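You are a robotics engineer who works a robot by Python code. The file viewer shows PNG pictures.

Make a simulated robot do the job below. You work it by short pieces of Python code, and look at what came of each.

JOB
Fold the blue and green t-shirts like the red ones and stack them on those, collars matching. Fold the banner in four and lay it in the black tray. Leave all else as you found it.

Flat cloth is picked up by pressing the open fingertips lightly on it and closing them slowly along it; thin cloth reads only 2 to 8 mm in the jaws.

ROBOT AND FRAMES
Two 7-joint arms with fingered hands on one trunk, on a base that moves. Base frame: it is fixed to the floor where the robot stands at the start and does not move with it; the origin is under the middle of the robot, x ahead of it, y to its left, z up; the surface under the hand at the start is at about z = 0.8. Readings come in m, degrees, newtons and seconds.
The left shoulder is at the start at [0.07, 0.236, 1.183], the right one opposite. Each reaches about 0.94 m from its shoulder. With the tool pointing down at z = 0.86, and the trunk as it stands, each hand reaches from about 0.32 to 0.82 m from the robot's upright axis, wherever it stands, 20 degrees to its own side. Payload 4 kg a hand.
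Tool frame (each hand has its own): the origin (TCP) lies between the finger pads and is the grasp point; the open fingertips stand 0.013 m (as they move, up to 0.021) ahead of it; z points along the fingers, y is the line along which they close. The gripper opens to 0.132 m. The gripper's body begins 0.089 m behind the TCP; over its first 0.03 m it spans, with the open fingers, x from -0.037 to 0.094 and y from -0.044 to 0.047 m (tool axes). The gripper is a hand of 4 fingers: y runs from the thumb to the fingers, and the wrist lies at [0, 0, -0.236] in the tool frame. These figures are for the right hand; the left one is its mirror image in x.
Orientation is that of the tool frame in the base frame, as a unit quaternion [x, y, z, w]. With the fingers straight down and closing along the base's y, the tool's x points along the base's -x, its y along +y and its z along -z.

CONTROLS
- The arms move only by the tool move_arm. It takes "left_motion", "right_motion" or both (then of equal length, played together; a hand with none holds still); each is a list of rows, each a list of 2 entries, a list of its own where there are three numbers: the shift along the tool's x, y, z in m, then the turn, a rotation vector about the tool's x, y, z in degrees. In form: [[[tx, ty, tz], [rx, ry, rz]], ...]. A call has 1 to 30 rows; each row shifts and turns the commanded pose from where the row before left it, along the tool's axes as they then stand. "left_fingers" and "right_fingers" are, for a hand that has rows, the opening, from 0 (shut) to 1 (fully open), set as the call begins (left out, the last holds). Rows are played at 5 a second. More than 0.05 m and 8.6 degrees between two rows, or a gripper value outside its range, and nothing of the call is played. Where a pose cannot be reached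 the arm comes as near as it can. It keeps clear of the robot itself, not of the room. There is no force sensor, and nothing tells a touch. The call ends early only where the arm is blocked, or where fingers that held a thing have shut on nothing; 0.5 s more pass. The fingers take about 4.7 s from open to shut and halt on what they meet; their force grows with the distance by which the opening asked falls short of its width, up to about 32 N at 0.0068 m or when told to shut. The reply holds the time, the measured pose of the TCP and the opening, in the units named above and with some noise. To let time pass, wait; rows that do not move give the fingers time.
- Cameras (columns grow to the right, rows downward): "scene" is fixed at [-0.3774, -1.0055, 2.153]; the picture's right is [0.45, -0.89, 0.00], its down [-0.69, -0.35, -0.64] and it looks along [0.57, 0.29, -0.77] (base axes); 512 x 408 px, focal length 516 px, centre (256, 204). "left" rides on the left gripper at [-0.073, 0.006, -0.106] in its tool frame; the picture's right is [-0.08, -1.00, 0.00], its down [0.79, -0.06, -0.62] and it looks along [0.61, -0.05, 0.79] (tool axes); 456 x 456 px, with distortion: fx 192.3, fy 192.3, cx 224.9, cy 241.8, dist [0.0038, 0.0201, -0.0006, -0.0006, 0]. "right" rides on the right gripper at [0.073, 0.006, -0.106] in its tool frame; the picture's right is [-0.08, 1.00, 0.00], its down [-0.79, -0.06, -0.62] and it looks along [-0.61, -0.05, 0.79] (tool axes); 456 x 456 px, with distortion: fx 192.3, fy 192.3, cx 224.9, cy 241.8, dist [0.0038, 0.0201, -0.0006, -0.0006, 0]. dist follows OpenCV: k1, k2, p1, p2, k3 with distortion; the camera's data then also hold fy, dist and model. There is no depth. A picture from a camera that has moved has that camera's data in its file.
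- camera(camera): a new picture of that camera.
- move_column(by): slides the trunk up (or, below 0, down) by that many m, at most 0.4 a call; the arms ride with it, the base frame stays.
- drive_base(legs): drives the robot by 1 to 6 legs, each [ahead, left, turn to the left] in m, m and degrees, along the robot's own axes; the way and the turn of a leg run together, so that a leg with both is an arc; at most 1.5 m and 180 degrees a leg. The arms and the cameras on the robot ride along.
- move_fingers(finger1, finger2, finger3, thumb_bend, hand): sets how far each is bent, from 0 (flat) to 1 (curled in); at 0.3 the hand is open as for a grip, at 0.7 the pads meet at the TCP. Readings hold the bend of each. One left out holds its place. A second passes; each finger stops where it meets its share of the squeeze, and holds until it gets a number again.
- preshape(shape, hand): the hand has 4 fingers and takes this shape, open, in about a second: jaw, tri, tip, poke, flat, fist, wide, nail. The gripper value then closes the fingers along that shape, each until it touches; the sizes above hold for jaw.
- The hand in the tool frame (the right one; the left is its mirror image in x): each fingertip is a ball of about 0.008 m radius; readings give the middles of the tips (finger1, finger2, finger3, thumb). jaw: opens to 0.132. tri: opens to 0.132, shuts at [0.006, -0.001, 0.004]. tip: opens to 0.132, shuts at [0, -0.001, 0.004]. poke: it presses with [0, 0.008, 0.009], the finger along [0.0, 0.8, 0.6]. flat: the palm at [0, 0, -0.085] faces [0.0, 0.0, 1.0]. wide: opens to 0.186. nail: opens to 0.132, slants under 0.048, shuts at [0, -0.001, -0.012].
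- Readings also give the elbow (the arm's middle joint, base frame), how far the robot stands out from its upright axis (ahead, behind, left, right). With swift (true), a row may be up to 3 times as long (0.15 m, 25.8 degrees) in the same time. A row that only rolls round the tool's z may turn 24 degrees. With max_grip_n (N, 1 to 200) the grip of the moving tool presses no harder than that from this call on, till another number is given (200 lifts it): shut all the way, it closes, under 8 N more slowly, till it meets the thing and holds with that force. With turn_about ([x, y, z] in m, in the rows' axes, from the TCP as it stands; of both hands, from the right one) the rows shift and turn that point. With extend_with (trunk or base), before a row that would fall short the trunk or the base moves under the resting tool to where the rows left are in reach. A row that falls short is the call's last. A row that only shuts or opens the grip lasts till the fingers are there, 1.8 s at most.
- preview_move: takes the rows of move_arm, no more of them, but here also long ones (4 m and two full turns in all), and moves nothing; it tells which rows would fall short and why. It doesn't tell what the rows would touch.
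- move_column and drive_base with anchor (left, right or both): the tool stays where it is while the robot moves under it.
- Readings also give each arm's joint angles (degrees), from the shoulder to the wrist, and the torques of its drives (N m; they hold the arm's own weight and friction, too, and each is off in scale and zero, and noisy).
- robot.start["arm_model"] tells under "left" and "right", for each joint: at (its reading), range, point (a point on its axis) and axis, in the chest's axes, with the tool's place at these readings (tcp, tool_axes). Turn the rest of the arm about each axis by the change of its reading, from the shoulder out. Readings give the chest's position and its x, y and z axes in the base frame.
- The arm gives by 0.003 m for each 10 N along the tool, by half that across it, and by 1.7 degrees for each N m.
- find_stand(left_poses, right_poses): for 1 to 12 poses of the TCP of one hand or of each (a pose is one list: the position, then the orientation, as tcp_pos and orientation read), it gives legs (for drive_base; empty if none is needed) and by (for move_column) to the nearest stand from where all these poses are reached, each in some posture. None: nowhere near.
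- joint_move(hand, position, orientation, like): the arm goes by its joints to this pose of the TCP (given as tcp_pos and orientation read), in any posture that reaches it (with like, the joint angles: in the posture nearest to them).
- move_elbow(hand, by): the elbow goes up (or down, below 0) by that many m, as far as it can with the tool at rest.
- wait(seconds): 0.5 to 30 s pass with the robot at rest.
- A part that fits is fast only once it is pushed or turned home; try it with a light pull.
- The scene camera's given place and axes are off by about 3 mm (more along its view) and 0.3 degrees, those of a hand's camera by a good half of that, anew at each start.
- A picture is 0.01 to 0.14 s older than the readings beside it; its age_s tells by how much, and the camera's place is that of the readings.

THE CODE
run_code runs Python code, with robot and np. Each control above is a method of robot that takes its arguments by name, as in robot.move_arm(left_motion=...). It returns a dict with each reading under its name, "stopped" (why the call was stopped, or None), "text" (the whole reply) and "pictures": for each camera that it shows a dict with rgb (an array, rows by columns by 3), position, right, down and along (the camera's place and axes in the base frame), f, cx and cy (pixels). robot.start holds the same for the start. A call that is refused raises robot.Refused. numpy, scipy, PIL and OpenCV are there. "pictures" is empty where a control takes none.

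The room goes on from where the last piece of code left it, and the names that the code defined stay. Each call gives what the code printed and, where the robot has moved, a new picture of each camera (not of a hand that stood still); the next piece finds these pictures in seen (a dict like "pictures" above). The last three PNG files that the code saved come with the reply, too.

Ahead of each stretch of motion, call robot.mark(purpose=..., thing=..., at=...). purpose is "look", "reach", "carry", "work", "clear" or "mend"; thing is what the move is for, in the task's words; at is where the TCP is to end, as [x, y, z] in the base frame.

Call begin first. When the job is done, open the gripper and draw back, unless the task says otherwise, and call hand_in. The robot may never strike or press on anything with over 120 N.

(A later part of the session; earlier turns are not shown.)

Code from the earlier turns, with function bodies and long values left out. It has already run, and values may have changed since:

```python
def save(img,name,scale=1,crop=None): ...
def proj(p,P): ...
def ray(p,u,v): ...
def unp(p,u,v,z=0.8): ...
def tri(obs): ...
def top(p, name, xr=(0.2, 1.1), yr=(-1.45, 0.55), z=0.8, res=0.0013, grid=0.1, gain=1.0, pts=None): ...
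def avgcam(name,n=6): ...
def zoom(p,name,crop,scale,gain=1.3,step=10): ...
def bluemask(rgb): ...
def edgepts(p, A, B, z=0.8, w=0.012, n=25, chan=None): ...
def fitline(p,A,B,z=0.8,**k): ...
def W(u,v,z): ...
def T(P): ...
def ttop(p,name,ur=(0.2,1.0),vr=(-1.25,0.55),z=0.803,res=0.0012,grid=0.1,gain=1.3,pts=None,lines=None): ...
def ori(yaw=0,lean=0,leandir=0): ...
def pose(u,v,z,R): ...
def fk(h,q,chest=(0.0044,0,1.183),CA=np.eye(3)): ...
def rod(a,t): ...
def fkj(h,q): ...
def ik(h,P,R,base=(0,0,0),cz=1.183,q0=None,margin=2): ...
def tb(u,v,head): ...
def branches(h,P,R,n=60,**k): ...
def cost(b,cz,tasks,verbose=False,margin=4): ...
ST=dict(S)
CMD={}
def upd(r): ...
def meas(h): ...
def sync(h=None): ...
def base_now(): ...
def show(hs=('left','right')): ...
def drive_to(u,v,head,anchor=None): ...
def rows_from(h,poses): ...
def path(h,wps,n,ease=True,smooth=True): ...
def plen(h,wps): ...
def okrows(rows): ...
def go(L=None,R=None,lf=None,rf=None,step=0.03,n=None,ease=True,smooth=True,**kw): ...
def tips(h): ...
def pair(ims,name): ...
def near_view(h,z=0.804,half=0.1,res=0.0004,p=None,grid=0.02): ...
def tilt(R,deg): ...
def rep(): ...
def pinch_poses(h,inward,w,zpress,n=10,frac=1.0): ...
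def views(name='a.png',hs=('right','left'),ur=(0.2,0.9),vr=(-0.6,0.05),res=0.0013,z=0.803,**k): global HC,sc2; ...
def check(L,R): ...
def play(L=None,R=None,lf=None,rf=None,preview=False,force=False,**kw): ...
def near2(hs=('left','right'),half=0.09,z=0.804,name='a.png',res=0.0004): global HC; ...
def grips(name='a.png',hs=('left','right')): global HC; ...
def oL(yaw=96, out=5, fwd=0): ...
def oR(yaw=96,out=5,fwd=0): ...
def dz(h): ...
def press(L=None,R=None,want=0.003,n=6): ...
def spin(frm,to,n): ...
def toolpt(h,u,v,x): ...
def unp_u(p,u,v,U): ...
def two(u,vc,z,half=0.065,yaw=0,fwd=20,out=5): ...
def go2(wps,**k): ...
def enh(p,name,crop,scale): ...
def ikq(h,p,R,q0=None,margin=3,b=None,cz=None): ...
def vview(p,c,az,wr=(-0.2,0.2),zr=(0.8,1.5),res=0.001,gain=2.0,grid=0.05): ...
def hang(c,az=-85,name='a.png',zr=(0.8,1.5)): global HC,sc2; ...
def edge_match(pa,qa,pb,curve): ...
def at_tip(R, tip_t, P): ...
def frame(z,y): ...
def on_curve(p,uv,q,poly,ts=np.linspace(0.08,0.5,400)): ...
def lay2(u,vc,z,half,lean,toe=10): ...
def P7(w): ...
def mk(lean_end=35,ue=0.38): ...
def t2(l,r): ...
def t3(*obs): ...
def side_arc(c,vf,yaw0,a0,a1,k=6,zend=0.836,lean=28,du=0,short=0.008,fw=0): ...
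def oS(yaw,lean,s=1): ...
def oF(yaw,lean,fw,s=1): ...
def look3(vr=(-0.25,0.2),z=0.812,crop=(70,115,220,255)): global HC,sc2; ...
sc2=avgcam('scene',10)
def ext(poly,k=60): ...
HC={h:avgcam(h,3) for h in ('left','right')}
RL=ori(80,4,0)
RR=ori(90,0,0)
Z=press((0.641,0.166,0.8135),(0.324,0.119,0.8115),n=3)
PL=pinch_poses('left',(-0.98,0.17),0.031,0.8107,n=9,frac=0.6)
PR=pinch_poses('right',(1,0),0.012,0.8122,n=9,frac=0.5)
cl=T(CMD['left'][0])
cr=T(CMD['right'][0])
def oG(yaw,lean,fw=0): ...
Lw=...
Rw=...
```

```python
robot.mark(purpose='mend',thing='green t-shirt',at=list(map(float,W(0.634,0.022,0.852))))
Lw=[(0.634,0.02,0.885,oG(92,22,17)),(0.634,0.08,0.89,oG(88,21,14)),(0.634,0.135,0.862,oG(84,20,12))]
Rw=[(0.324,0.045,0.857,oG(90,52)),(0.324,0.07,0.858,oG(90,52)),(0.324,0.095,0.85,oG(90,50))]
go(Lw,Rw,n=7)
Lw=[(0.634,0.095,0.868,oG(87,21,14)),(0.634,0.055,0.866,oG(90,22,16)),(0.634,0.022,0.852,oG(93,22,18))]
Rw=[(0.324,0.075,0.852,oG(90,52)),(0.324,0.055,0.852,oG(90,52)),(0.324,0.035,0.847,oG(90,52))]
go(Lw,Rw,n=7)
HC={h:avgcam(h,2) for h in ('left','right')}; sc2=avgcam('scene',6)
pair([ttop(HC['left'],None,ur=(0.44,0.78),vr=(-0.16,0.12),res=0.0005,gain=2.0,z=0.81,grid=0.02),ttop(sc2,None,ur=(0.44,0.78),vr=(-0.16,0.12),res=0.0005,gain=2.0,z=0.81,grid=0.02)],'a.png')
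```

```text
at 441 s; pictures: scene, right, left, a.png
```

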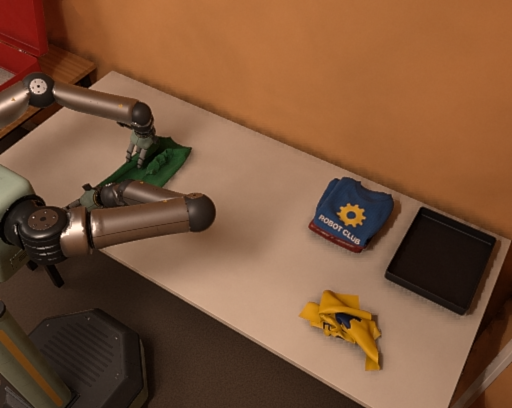

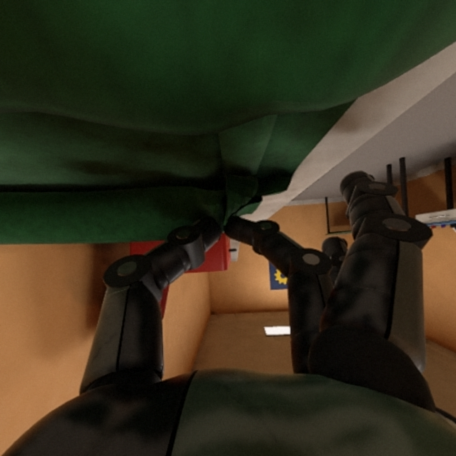

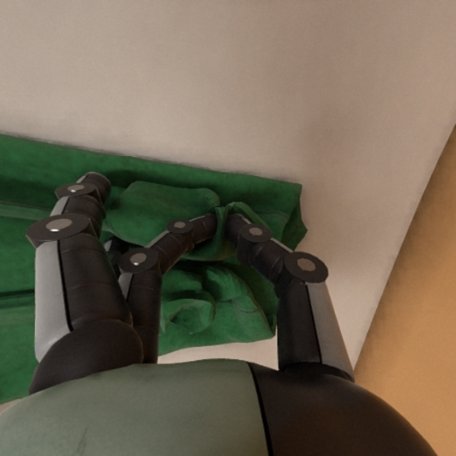

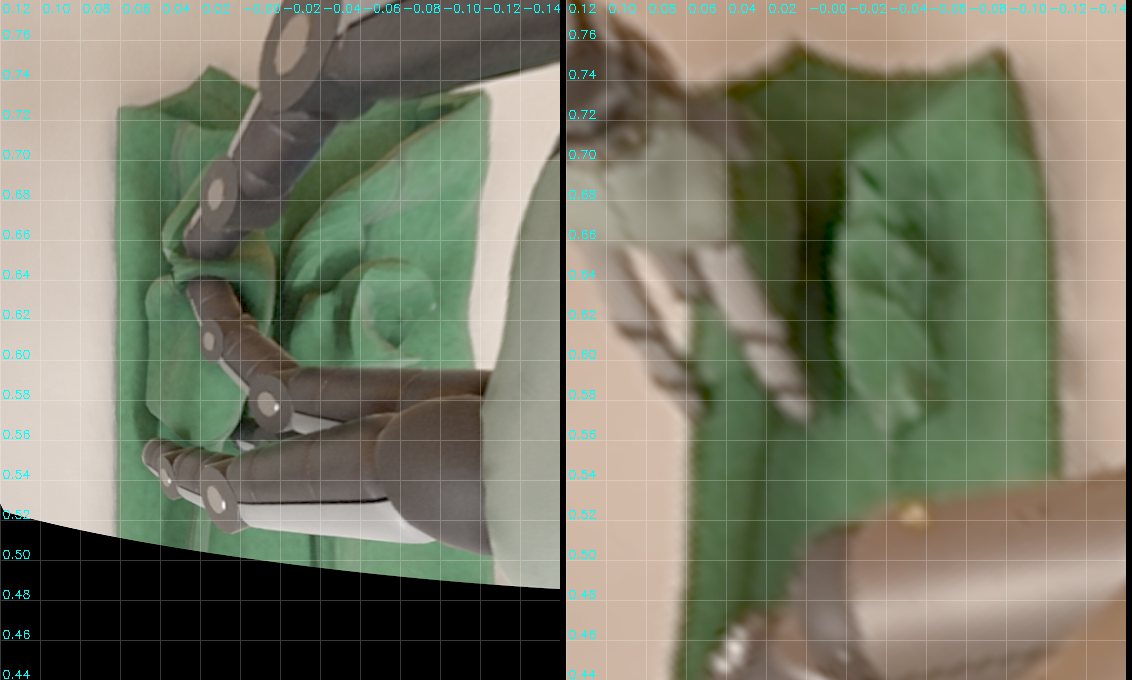

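```python
robot.mark(purpose='work',thing='green t-shirt',at=list(map(float,W(0.608,-0.07,0.845))))
go([(0.634,0.025,0.847,oG(93,22,18))],[(0.324,0.033,0.845,oG(90,52))],n=5,lf=0.034,rf=0.034)
RR=ori(90,8,-90); RL=oG(90,-8,6)
Lw=[(0.630,0.028,0.875,oG(92,18,15)),(0.612,0.08,0.872,oG(90,0,8)),(0.605,0.095,0.836,RL)]
Rw=[(0.328,0.025,0.873,oG(90,38)),(0.328,0.075,0.872,oG(90,8)),(0.326,0.093,0.838,RR)]
go(Lw,Rw,n=9)
Lw=[(0.605,0.062,0.8315,RL),(0.605,0.02,0.842,RL),(0.605,-0.025,0.846,RL),(0.605,-0.07,0.845,RL),(0.60,-0.085,0.875,RL)]
Rw=[(0.326,0.068,0.834,RR),(0.326,0.033,0.839,RR),(0.326,-0.007,0.838,RR),(0.326,-0.04,0.838,RR),(0.326,-0.06,0.87,RR)]
go(Lw,Rw,n=14)
look3()
```

```text
at 449 s; pictures: scene, right, left, a.png, c.png
```

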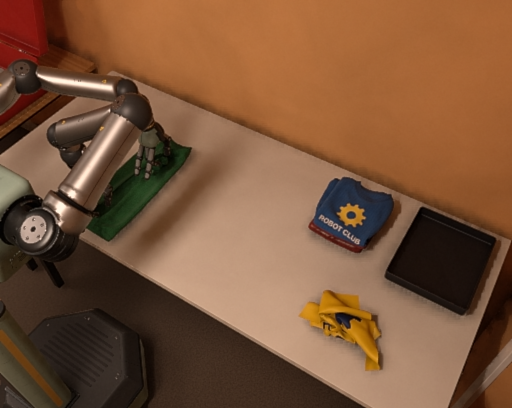

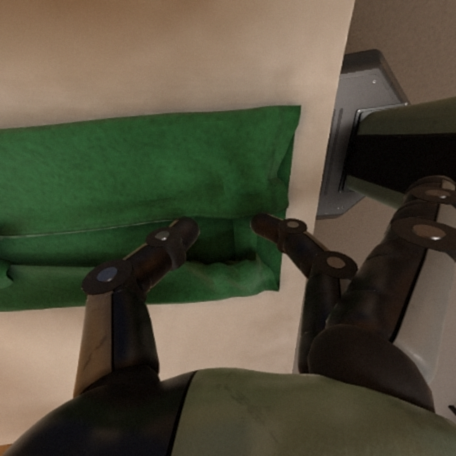

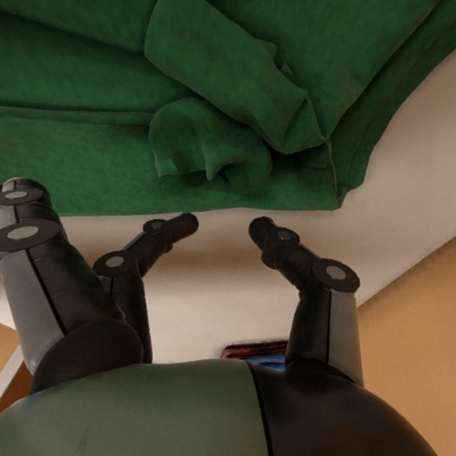

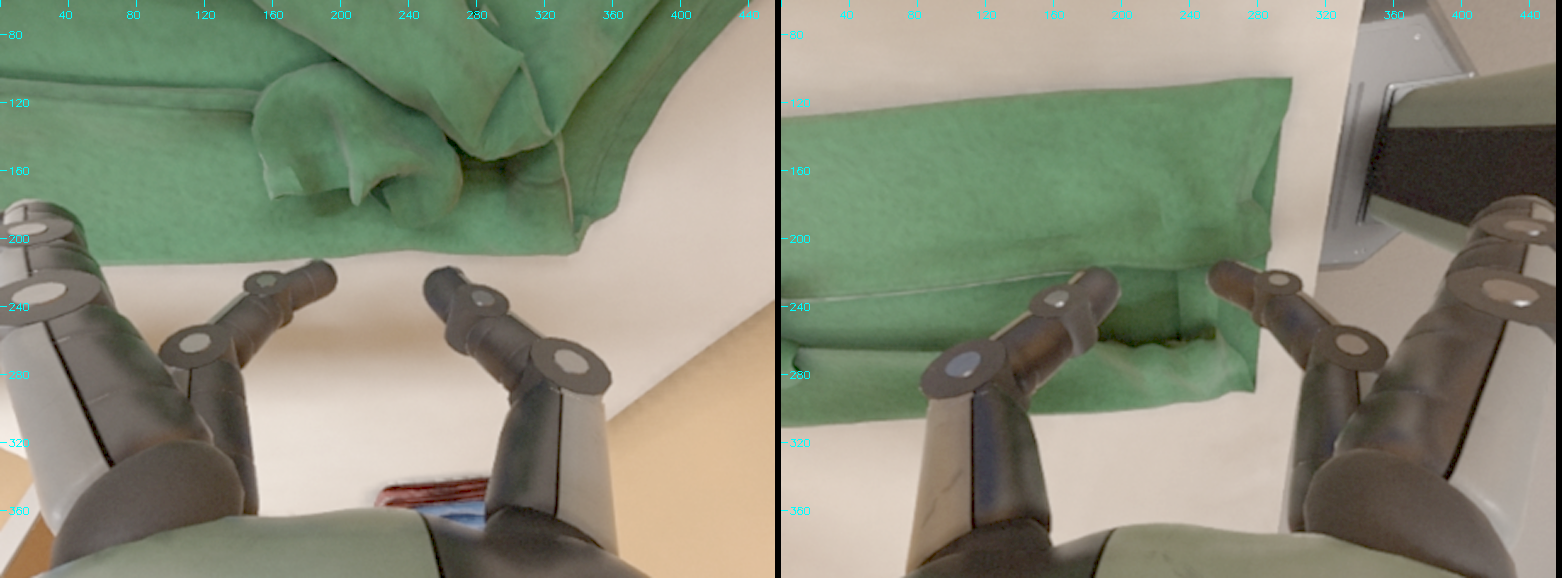

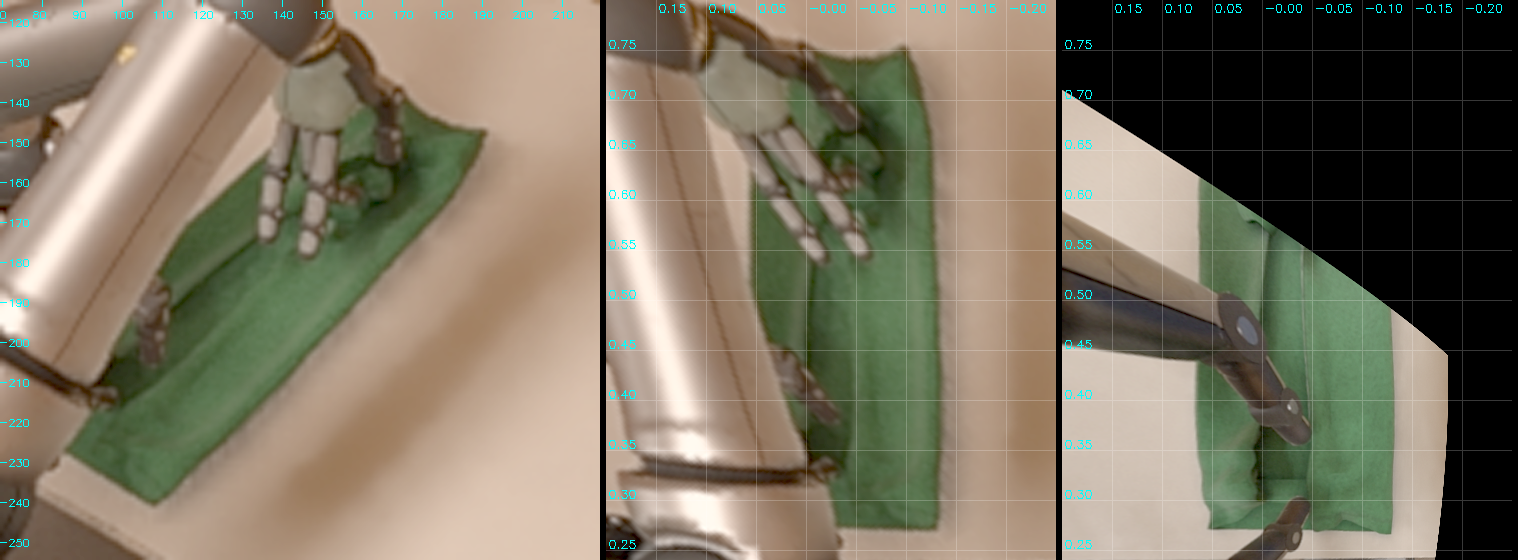

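```python
robot.mark(purpose='reach',thing='green t-shirt',at=list(map(float,W(0.308,-0.1,0.815))))
RL=oL(90,5,0); RR=oR(90,5,0)
go([(0.54,0.0,0.89,oL(90,5,4)),(0.42,0.04,0.885,RL),(0.308,0.031,0.85,RL)],[(0.318,-0.085,0.875,oR(90,0,0)),(0.31,-0.10,0.87,RR),(0.308,-0.099,0.85,RR)],step=0.03,lf=0.037,rf=0.037)
HC={h:avgcam(h,3) for h in ('left','right')}
pair([ttop(HC[h],None,ur=(0.23,0.40),vr=(-0.16,0.09),res=0.0004,gain=2.0,z=0.813,grid=0.02) for h in ('left','right')],'a.png')
print(ST['left_width'],ST['right_width'])
```

```text
0.0374 0.036
at 452 s; pictures: scene, right, left, a.png
```

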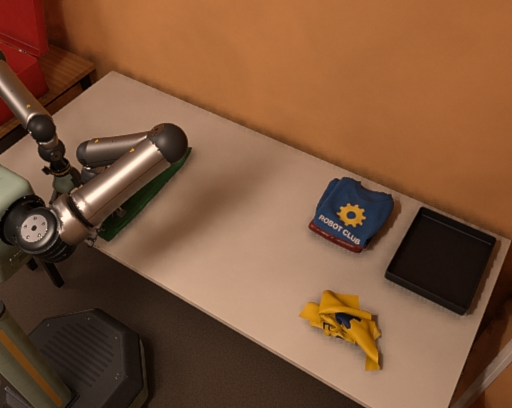

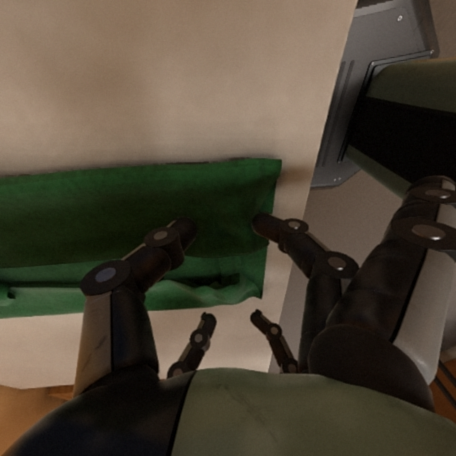

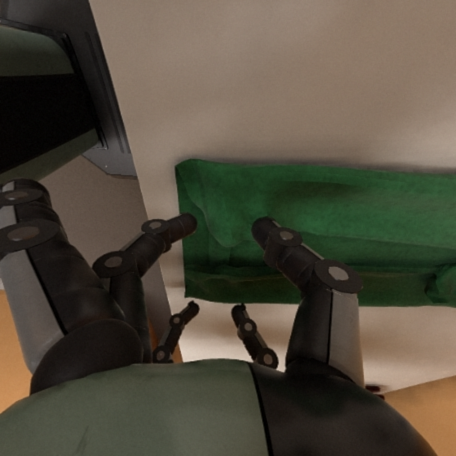

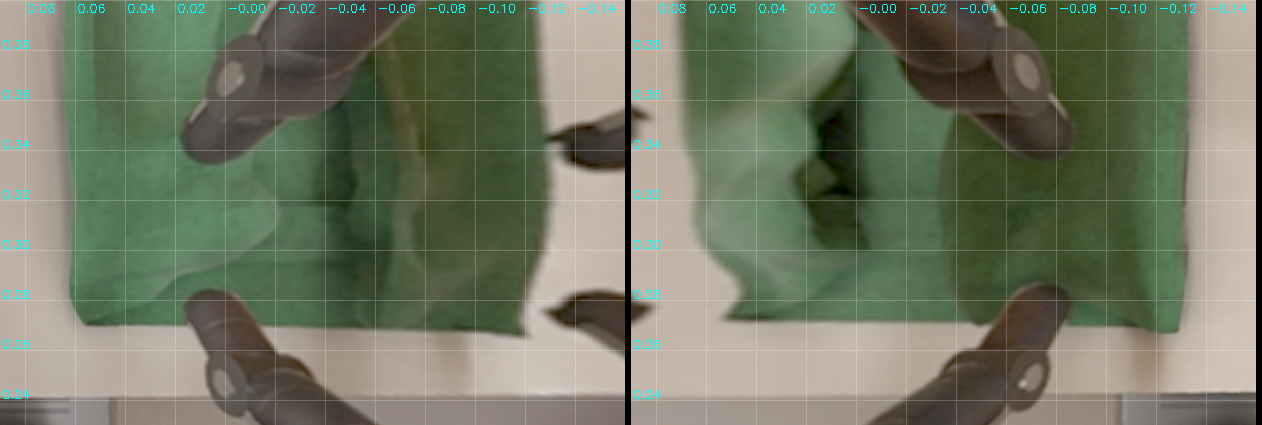

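```python
Z=press((0.308,0.034,0.815),(0.306,-0.101,0.815),n=4)
print(Z)
robot.mark(purpose='work',thing='green t-shirt',at=list(map(float,W(0.672,-0.1,0.842))))
PL=pinch_poses('left',(1,0),0.037,Z['left'],n=10,frac=0.85); PR=pinch_poses('right',(1,0),0.037,Z['right'],n=10,frac=0.85)
play(PL,PR,lf=0,rf=0,max_grip_n=14)
cl=T(CMD['left'][0]); cr=T(CMD['right'][0]); print(cl,cr)
go2([two(0.325,-0.0335,0.84,0.0675,fwd=0),two(0.345,-0.0335,0.885,0.0675,fwd=0)],n=4)
print(ST['left_width'],ST['right_width'])
grips('a.png')
```

```text
left z 0.8150 lag 0.2; right z 0.8150 lag 3.0; 
left z 0.8120 lag 2.1; right z 0.8150 lag 2.9; 
{'left': np.float64(0.8111000000000005), 'right': np.float64(0.8149000000000005)}
[0.322025 0.034    0.8111  ] [ 0.320025 -0.101     0.8149  ]
0.0061 0.0065
at 459 s; pictures: scene, right, left, a.png
```

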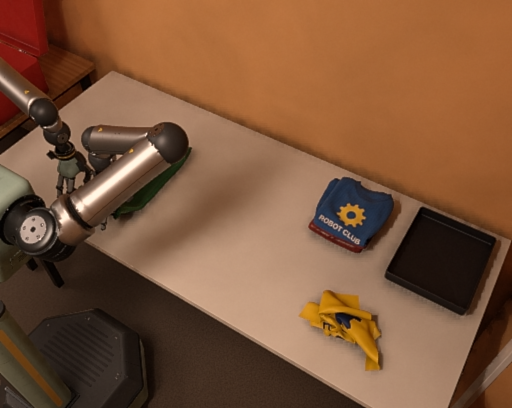

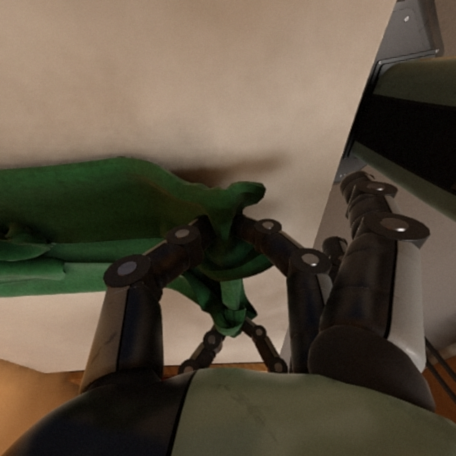

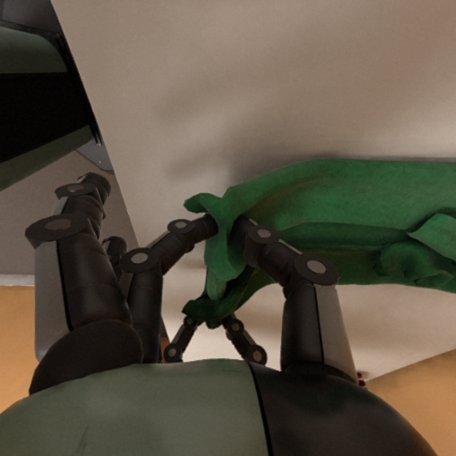

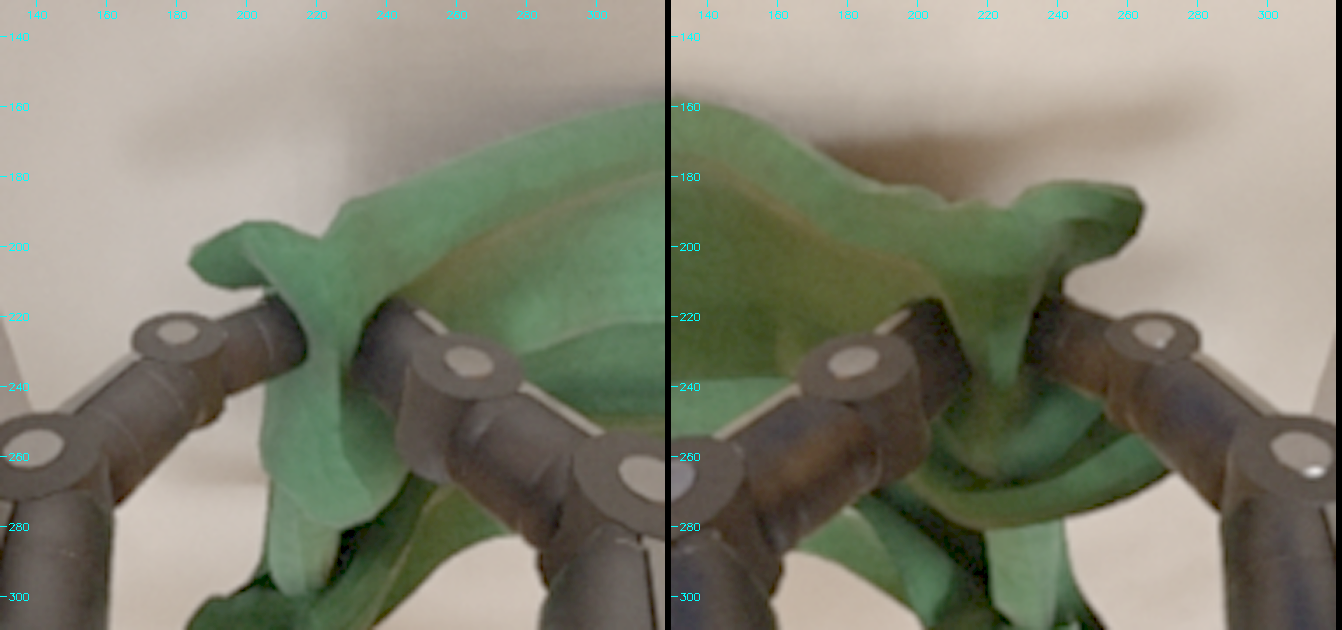

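```python
go2([two(0.39,-0.033,0.925,0.0675,fwd=3),two(0.465,-0.033,0.947,0.0675,fwd=3)],n=6)
drive_to(0.065,-0.014,0)
print(T(CMD['left'][0]),T(CMD['right'][0]))
go2([two(0.60,-0.031,0.922,0.0675,fwd=-6),two(0.64,-0.031,0.885,0.0675,fwd=-12),two(0.660,-0.031,0.855,0.0675,fwd=-15)],n=7)
HC={h:avgcam(h,2) for h in ('left','right')}; sc2=avgcam('scene',6)
pair([ttop(q,None,ur=(0.44,0.78),vr=(-0.16,0.12),res=0.0006,gain=2.0,z=0.815,grid=0.02) for q in (HC['left'],HC['right'],sc2)],'a.png')
```

```text
[0.55573579 0.03647436 0.9481    ] [ 0.55551262 -0.09865931  0.946     ]
at 464 s; pictures: scene, right, left, a.png
```

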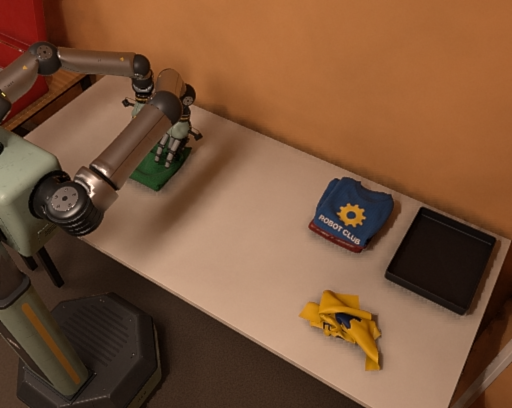

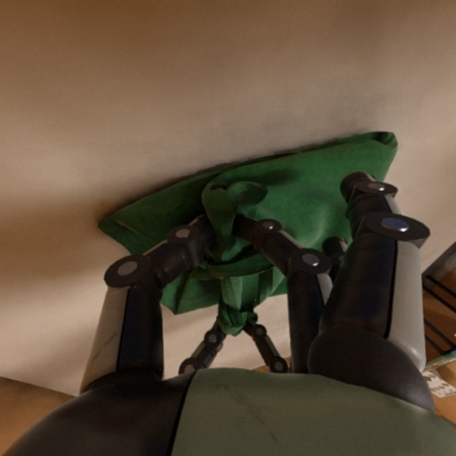

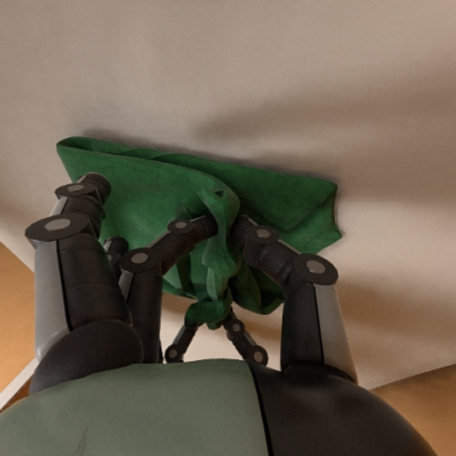

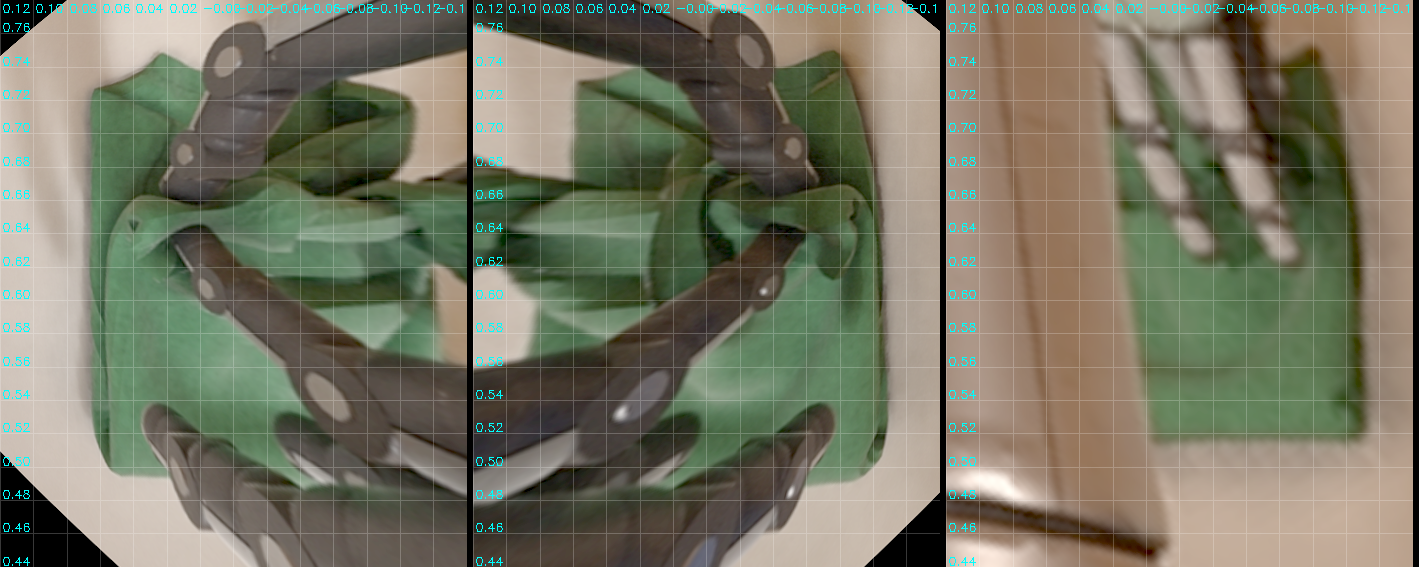

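```python
go2([two(0.664,-0.031,0.848,0.0675,fwd=-15)],n=6,lf=0.034,rf=0.034)
go2([two(0.668,-0.031,0.875,0.0675,fwd=-10),two(0.63,-0.031,0.892,0.062,fwd=-4),two(0.575,-0.031,0.885,0.057,fwd=0)],n=7)
HC={h:avgcam(h,4) for h in ('left','right')}; sc2=avgcam('scene',6)
pair([ttop(q,None,ur=(0.46,0.78),vr=(-0.16,0.10),res=0.0005,gain=2.0,z=0.83,grid=0.02) for q in (HC['left'],HC['right'])],'a.png')
pair([zoom(HC[h],None,(60,100,440,360),2,gain=2.2,step=20) for h in ('left','right')],'b.png')
```

```text
at 469 s; pictures: scene, right, left, a.png, b.png
```

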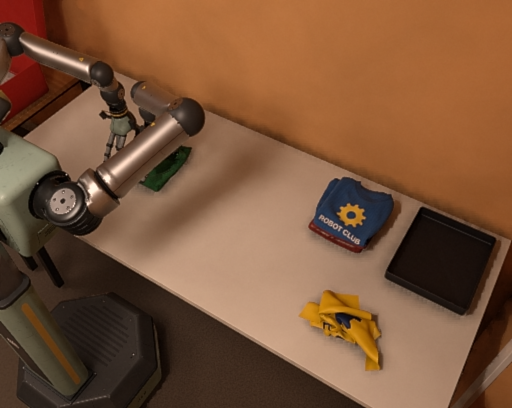

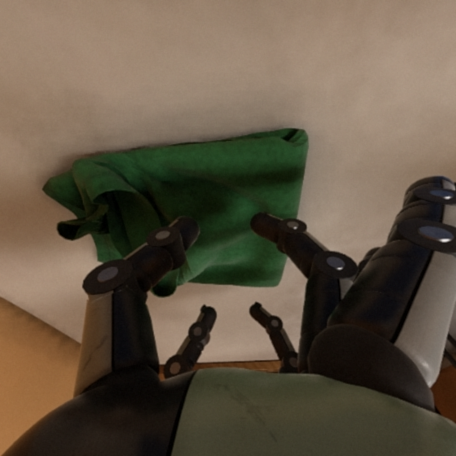

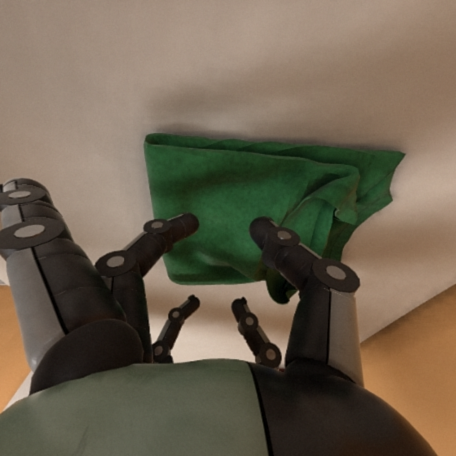

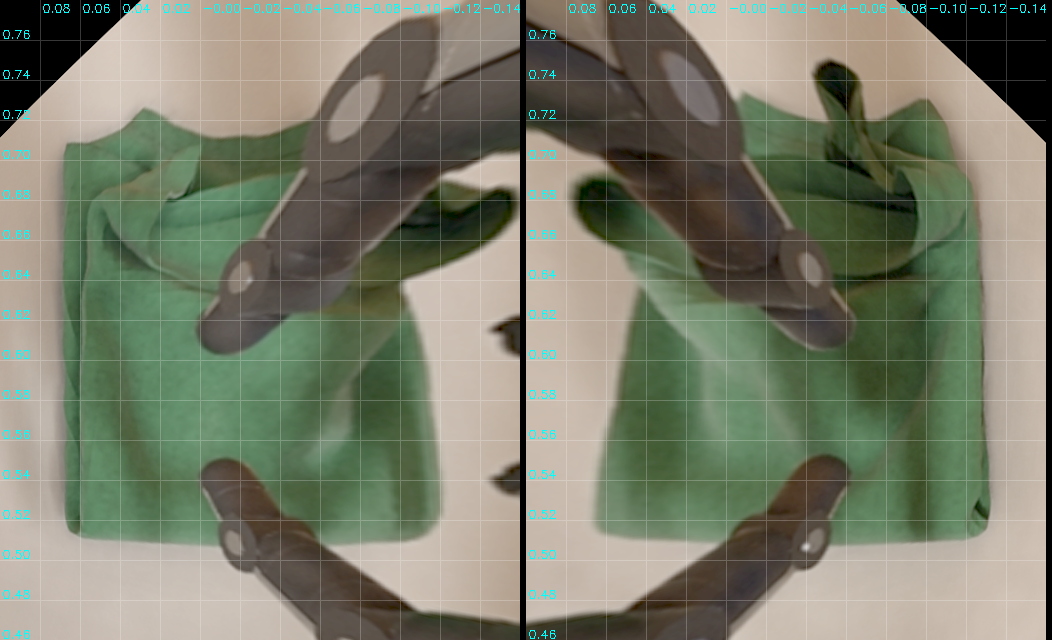

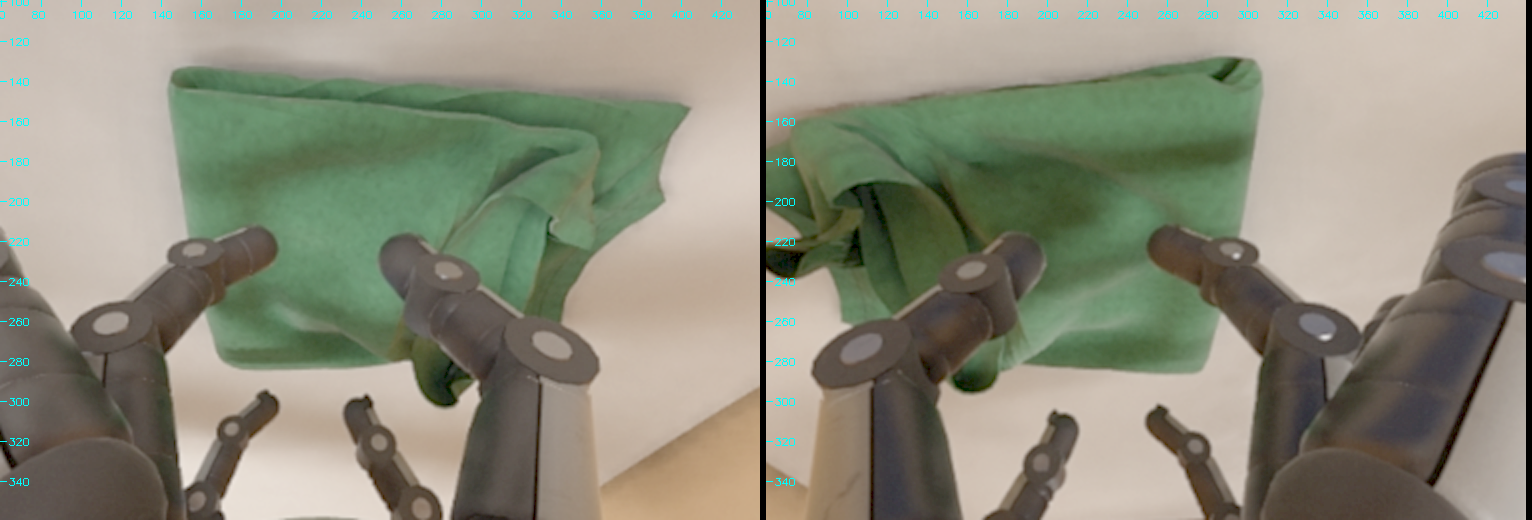

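```python
robot.mark(purpose='work',thing='green t-shirt',at=list(map(float,W(0.75,-0.09,0.845))))
go2([two(0.578,-0.031,0.850,0.057,fwd=0),two(0.61,-0.031,0.846,0.057,fwd=0),two(0.66,-0.031,0.849,0.058,fwd=2),two(0.71,-0.031,0.846,0.062,fwd=5),two(0.755,-0.031,0.843,0.066,fwd=10),two(0.765,-0.031,0.875,0.07,fwd=10),two(0.72,-0.031,0.92,0.08,fwd=5)],n=18)
HC={h:avgcam(h,4) for h in ('left','right')}; sc2=avgcam('scene',6)
pair([ttop(q,None,ur=(0.46,0.80),vr=(-0.16,0.10),res=0.0005,gain=2.0,z=0.825,grid=0.02) for q in (HC['left'],HC['right'],sc2)],'a.png')
pair([zoom(HC[h],None,(20,100,440,360),1.9,gain=2.2,step=20) for h in ('left','right')],'b.png')
```

```text
at 473 s; pictures: scene, right, left, a.png, b.png
```

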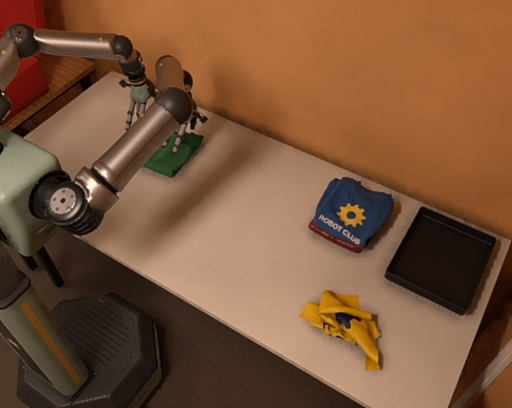

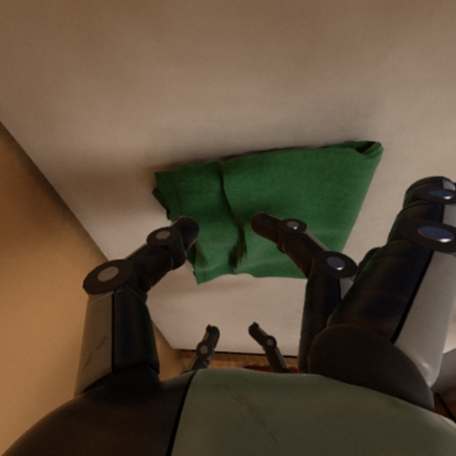

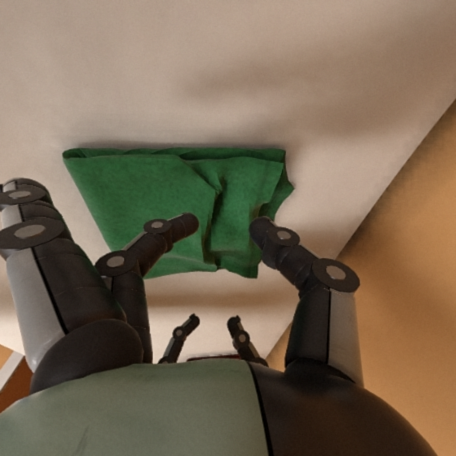

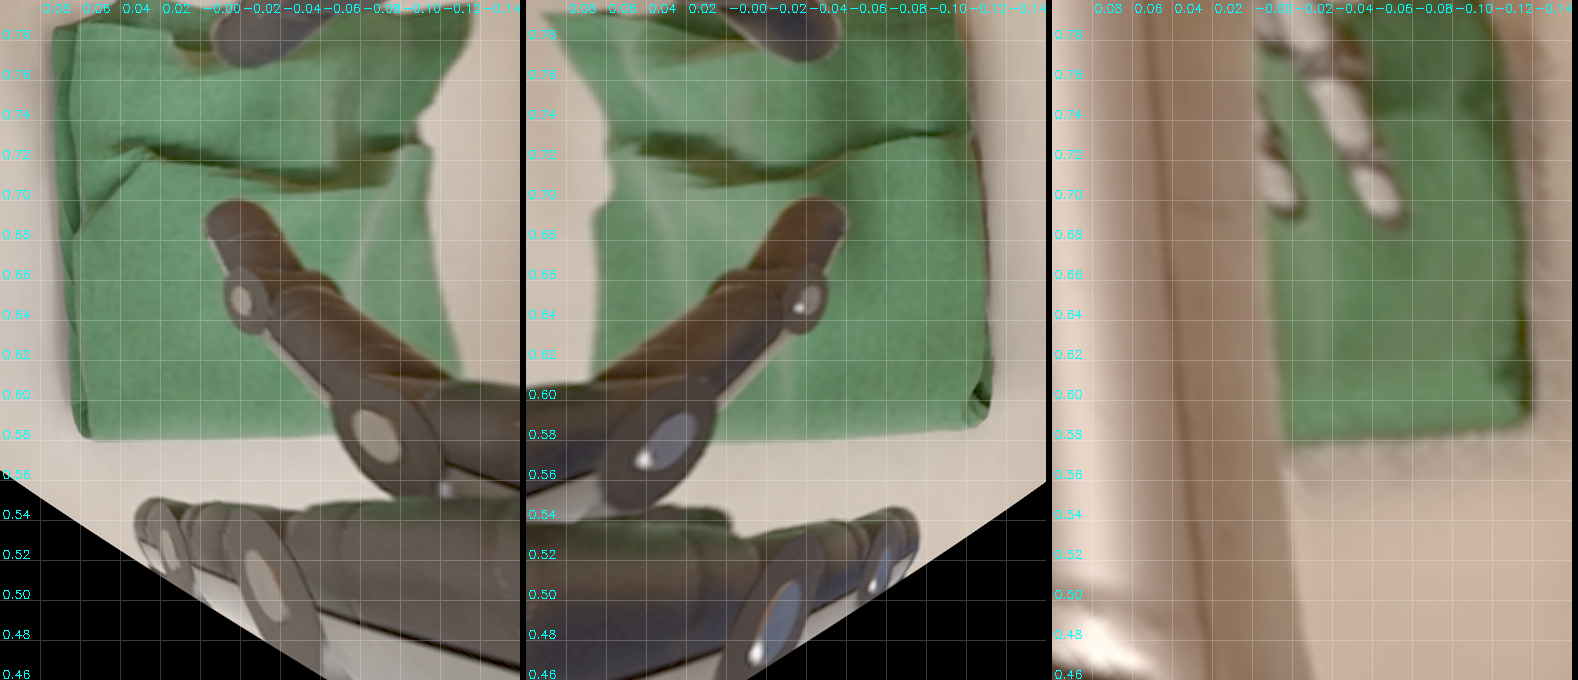

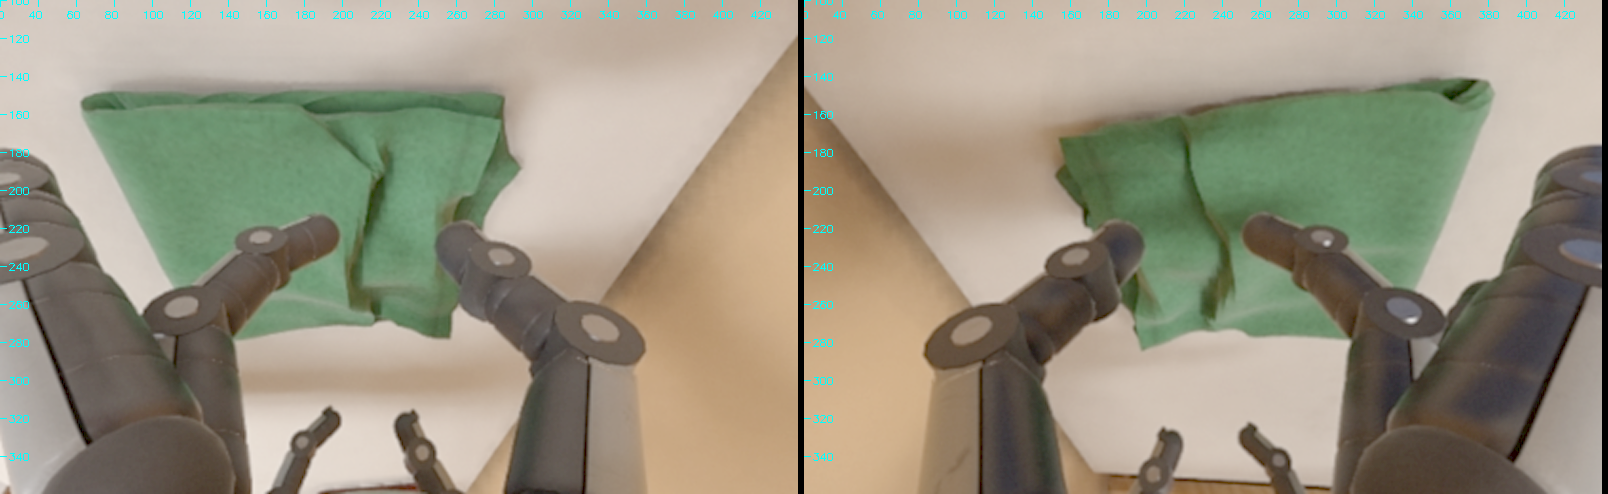

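```python
robot.mark(purpose='reach',thing='green t-shirt',at=list(map(float,W(0.695,-0.025,0.822))))
go([(0.68,0.13,0.94,oL(90,5,0)),(0.60,0.24,0.95,oL(93,5,-8))],[(0.705,-0.07,0.915,ori(110)),(0.695,-0.025,0.875,ori(135))],n=14,lf=0.038,rf=0.12)
print(ST['right_width'])
Z=press(None,(0.695,-0.025,0.826),n=5); print(Z); rep()
HC={h:avgcam(h,2) for h in ('left','right')}; sc2=avgcam('scene',4)
pair([ttop(q,None,ur=(0.5,0.88),vr=(-0.2,0.15),res=0.0008,gain=2.0,z=0.82,grid=0.05) for q in (HC['left'],HC['right'],sc2)],'a.png')
```

```text
0.1195
right z 0.8260 lag 0.6; 
right z 0.8230 lag 2.2; 
{'right': np.float64(0.8222000000000005)}
left dz -0.2 z 0.9500 w 0.0374 tipz [-0.012   0.0045 -0.0115  0.004 ] tq [22.57, -2.03, 9.38, -3.64, -0.03, -0.11, 0.08]
right dz 2.2 z 0.8230 w 0.1195 tipz [-0.0127  0.0056 -0.0111  0.0041] tq [23.18, 2.7, 3.81, -3.48, -0.01, -0.2, -0.02]
at 479 s; pictures: scene, right, left, a.png
```

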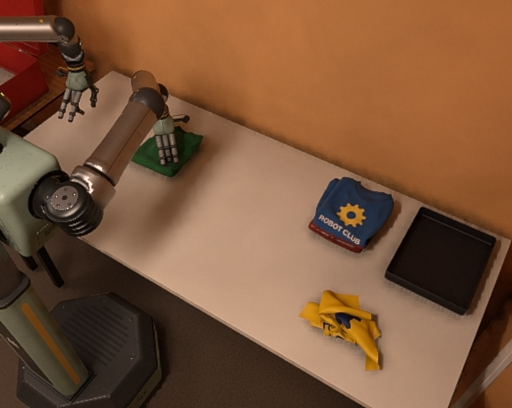

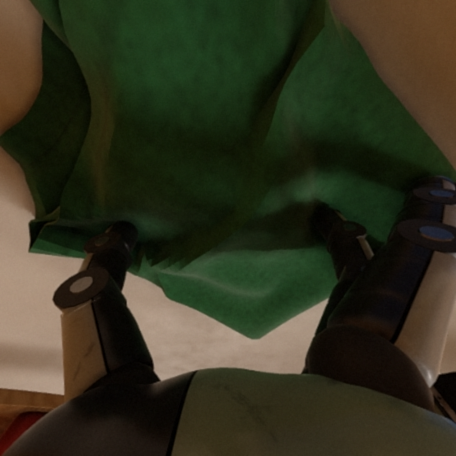

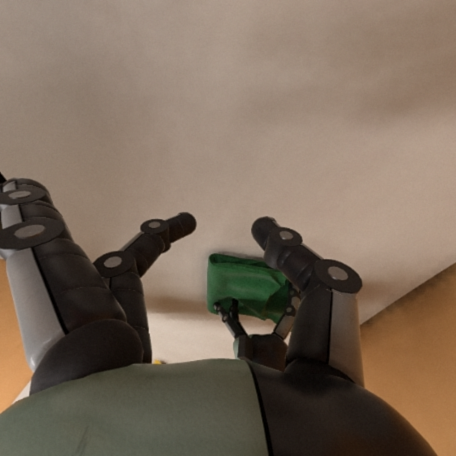

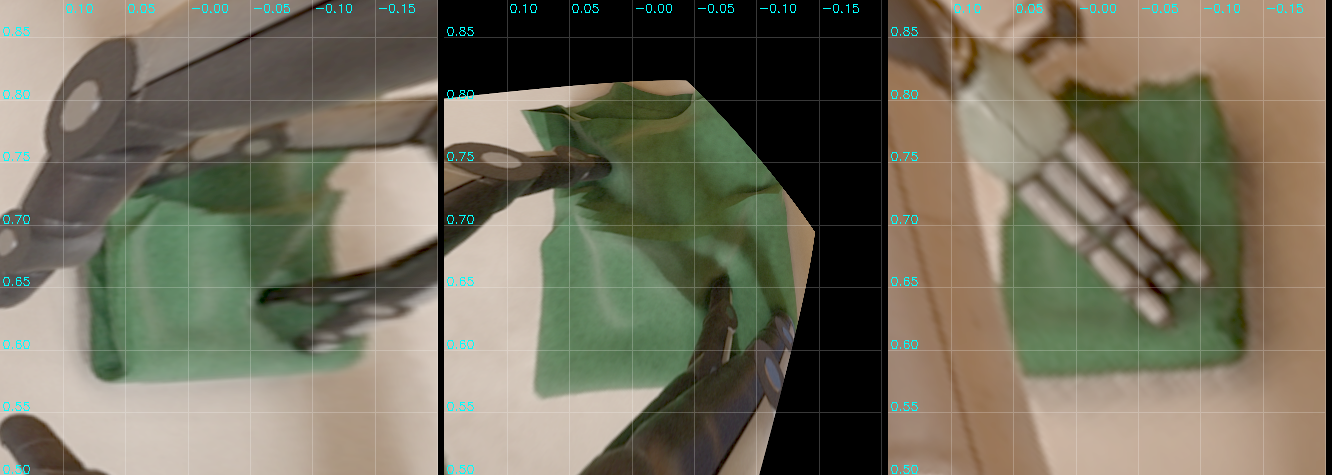

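```python
robot.mark(purpose='work',thing='green t-shirt',at=list(map(float,W(0.485,-0.03,0.821))))
zs=0.821
go(None,[(0.695,-0.025,zs,ori(135))],n=1)
spin((0.695,-0.025,135),(0.485,-0.03,-48),24)
HC={h:avgcam(h,2) for h in ('left','right')}; sc2=avgcam('scene',4)
pair([ttop(q,None,ur=(0.3,0.68),vr=(-0.2,0.15),res=0.0008,gain=2.0,z=0.82,grid=0.05) for q in (HC['left'],HC['right'],sc2)],'a.png')
```

```text
at 488 s; pictures: scene, right, a.png
```

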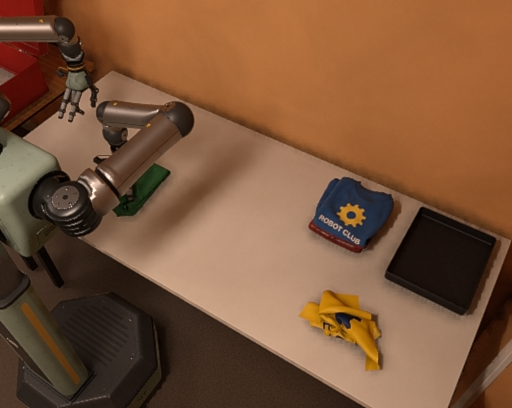

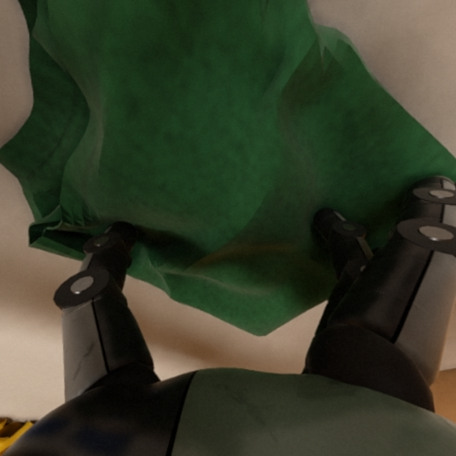

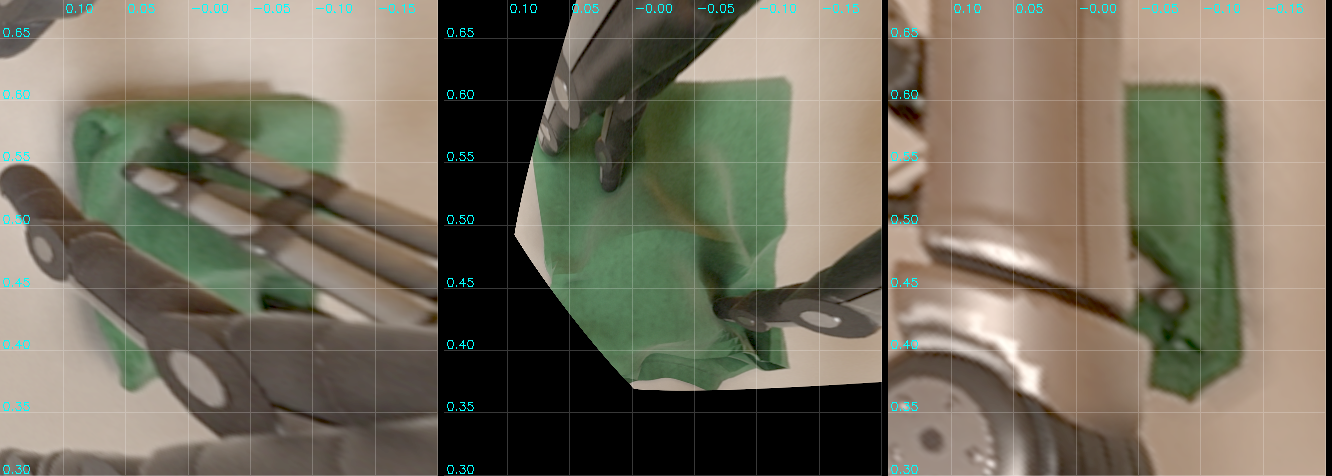

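```python
robot.mark(purpose='reach',thing='green t-shirt',at=list(map(float,W(0.595,-0.085,0.82))))
go(None,[(0.485,-0.03,0.86,ori(-44)),(0.53,-0.07,0.90,ori(20)),(0.585,-0.09,0.89,oR(93,5,-16))],n=14,rf=0.038)
w=two(0.592,-0.02,0.865,0.065,yaw=3,fwd=-16)
go([(0.595,0.10,0.90,w[0][3]),w[0]],[w[1]],step=0.03)
HC={h:avgcam(h,4) for h in ('left','right')}; sc2=avgcam('scene',4)
pair([ttop(q,None,ur=(0.34,0.68),vr=(-0.16,0.11),res=0.0005,gain=2.0,z=0.818,grid=0.02) for q in (HC['left'],HC['right'])],'a.png')
pair([zoom(HC[h],None,(20,100,440,360),1.9,gain=2.2,step=20) for h in ('left','right')],'b.png')
print(ST['left_width'],ST['right_width'])
```

```text
0.0374 0.0371
at 496 s; pictures: scene, right, left, a.png, b.png
```

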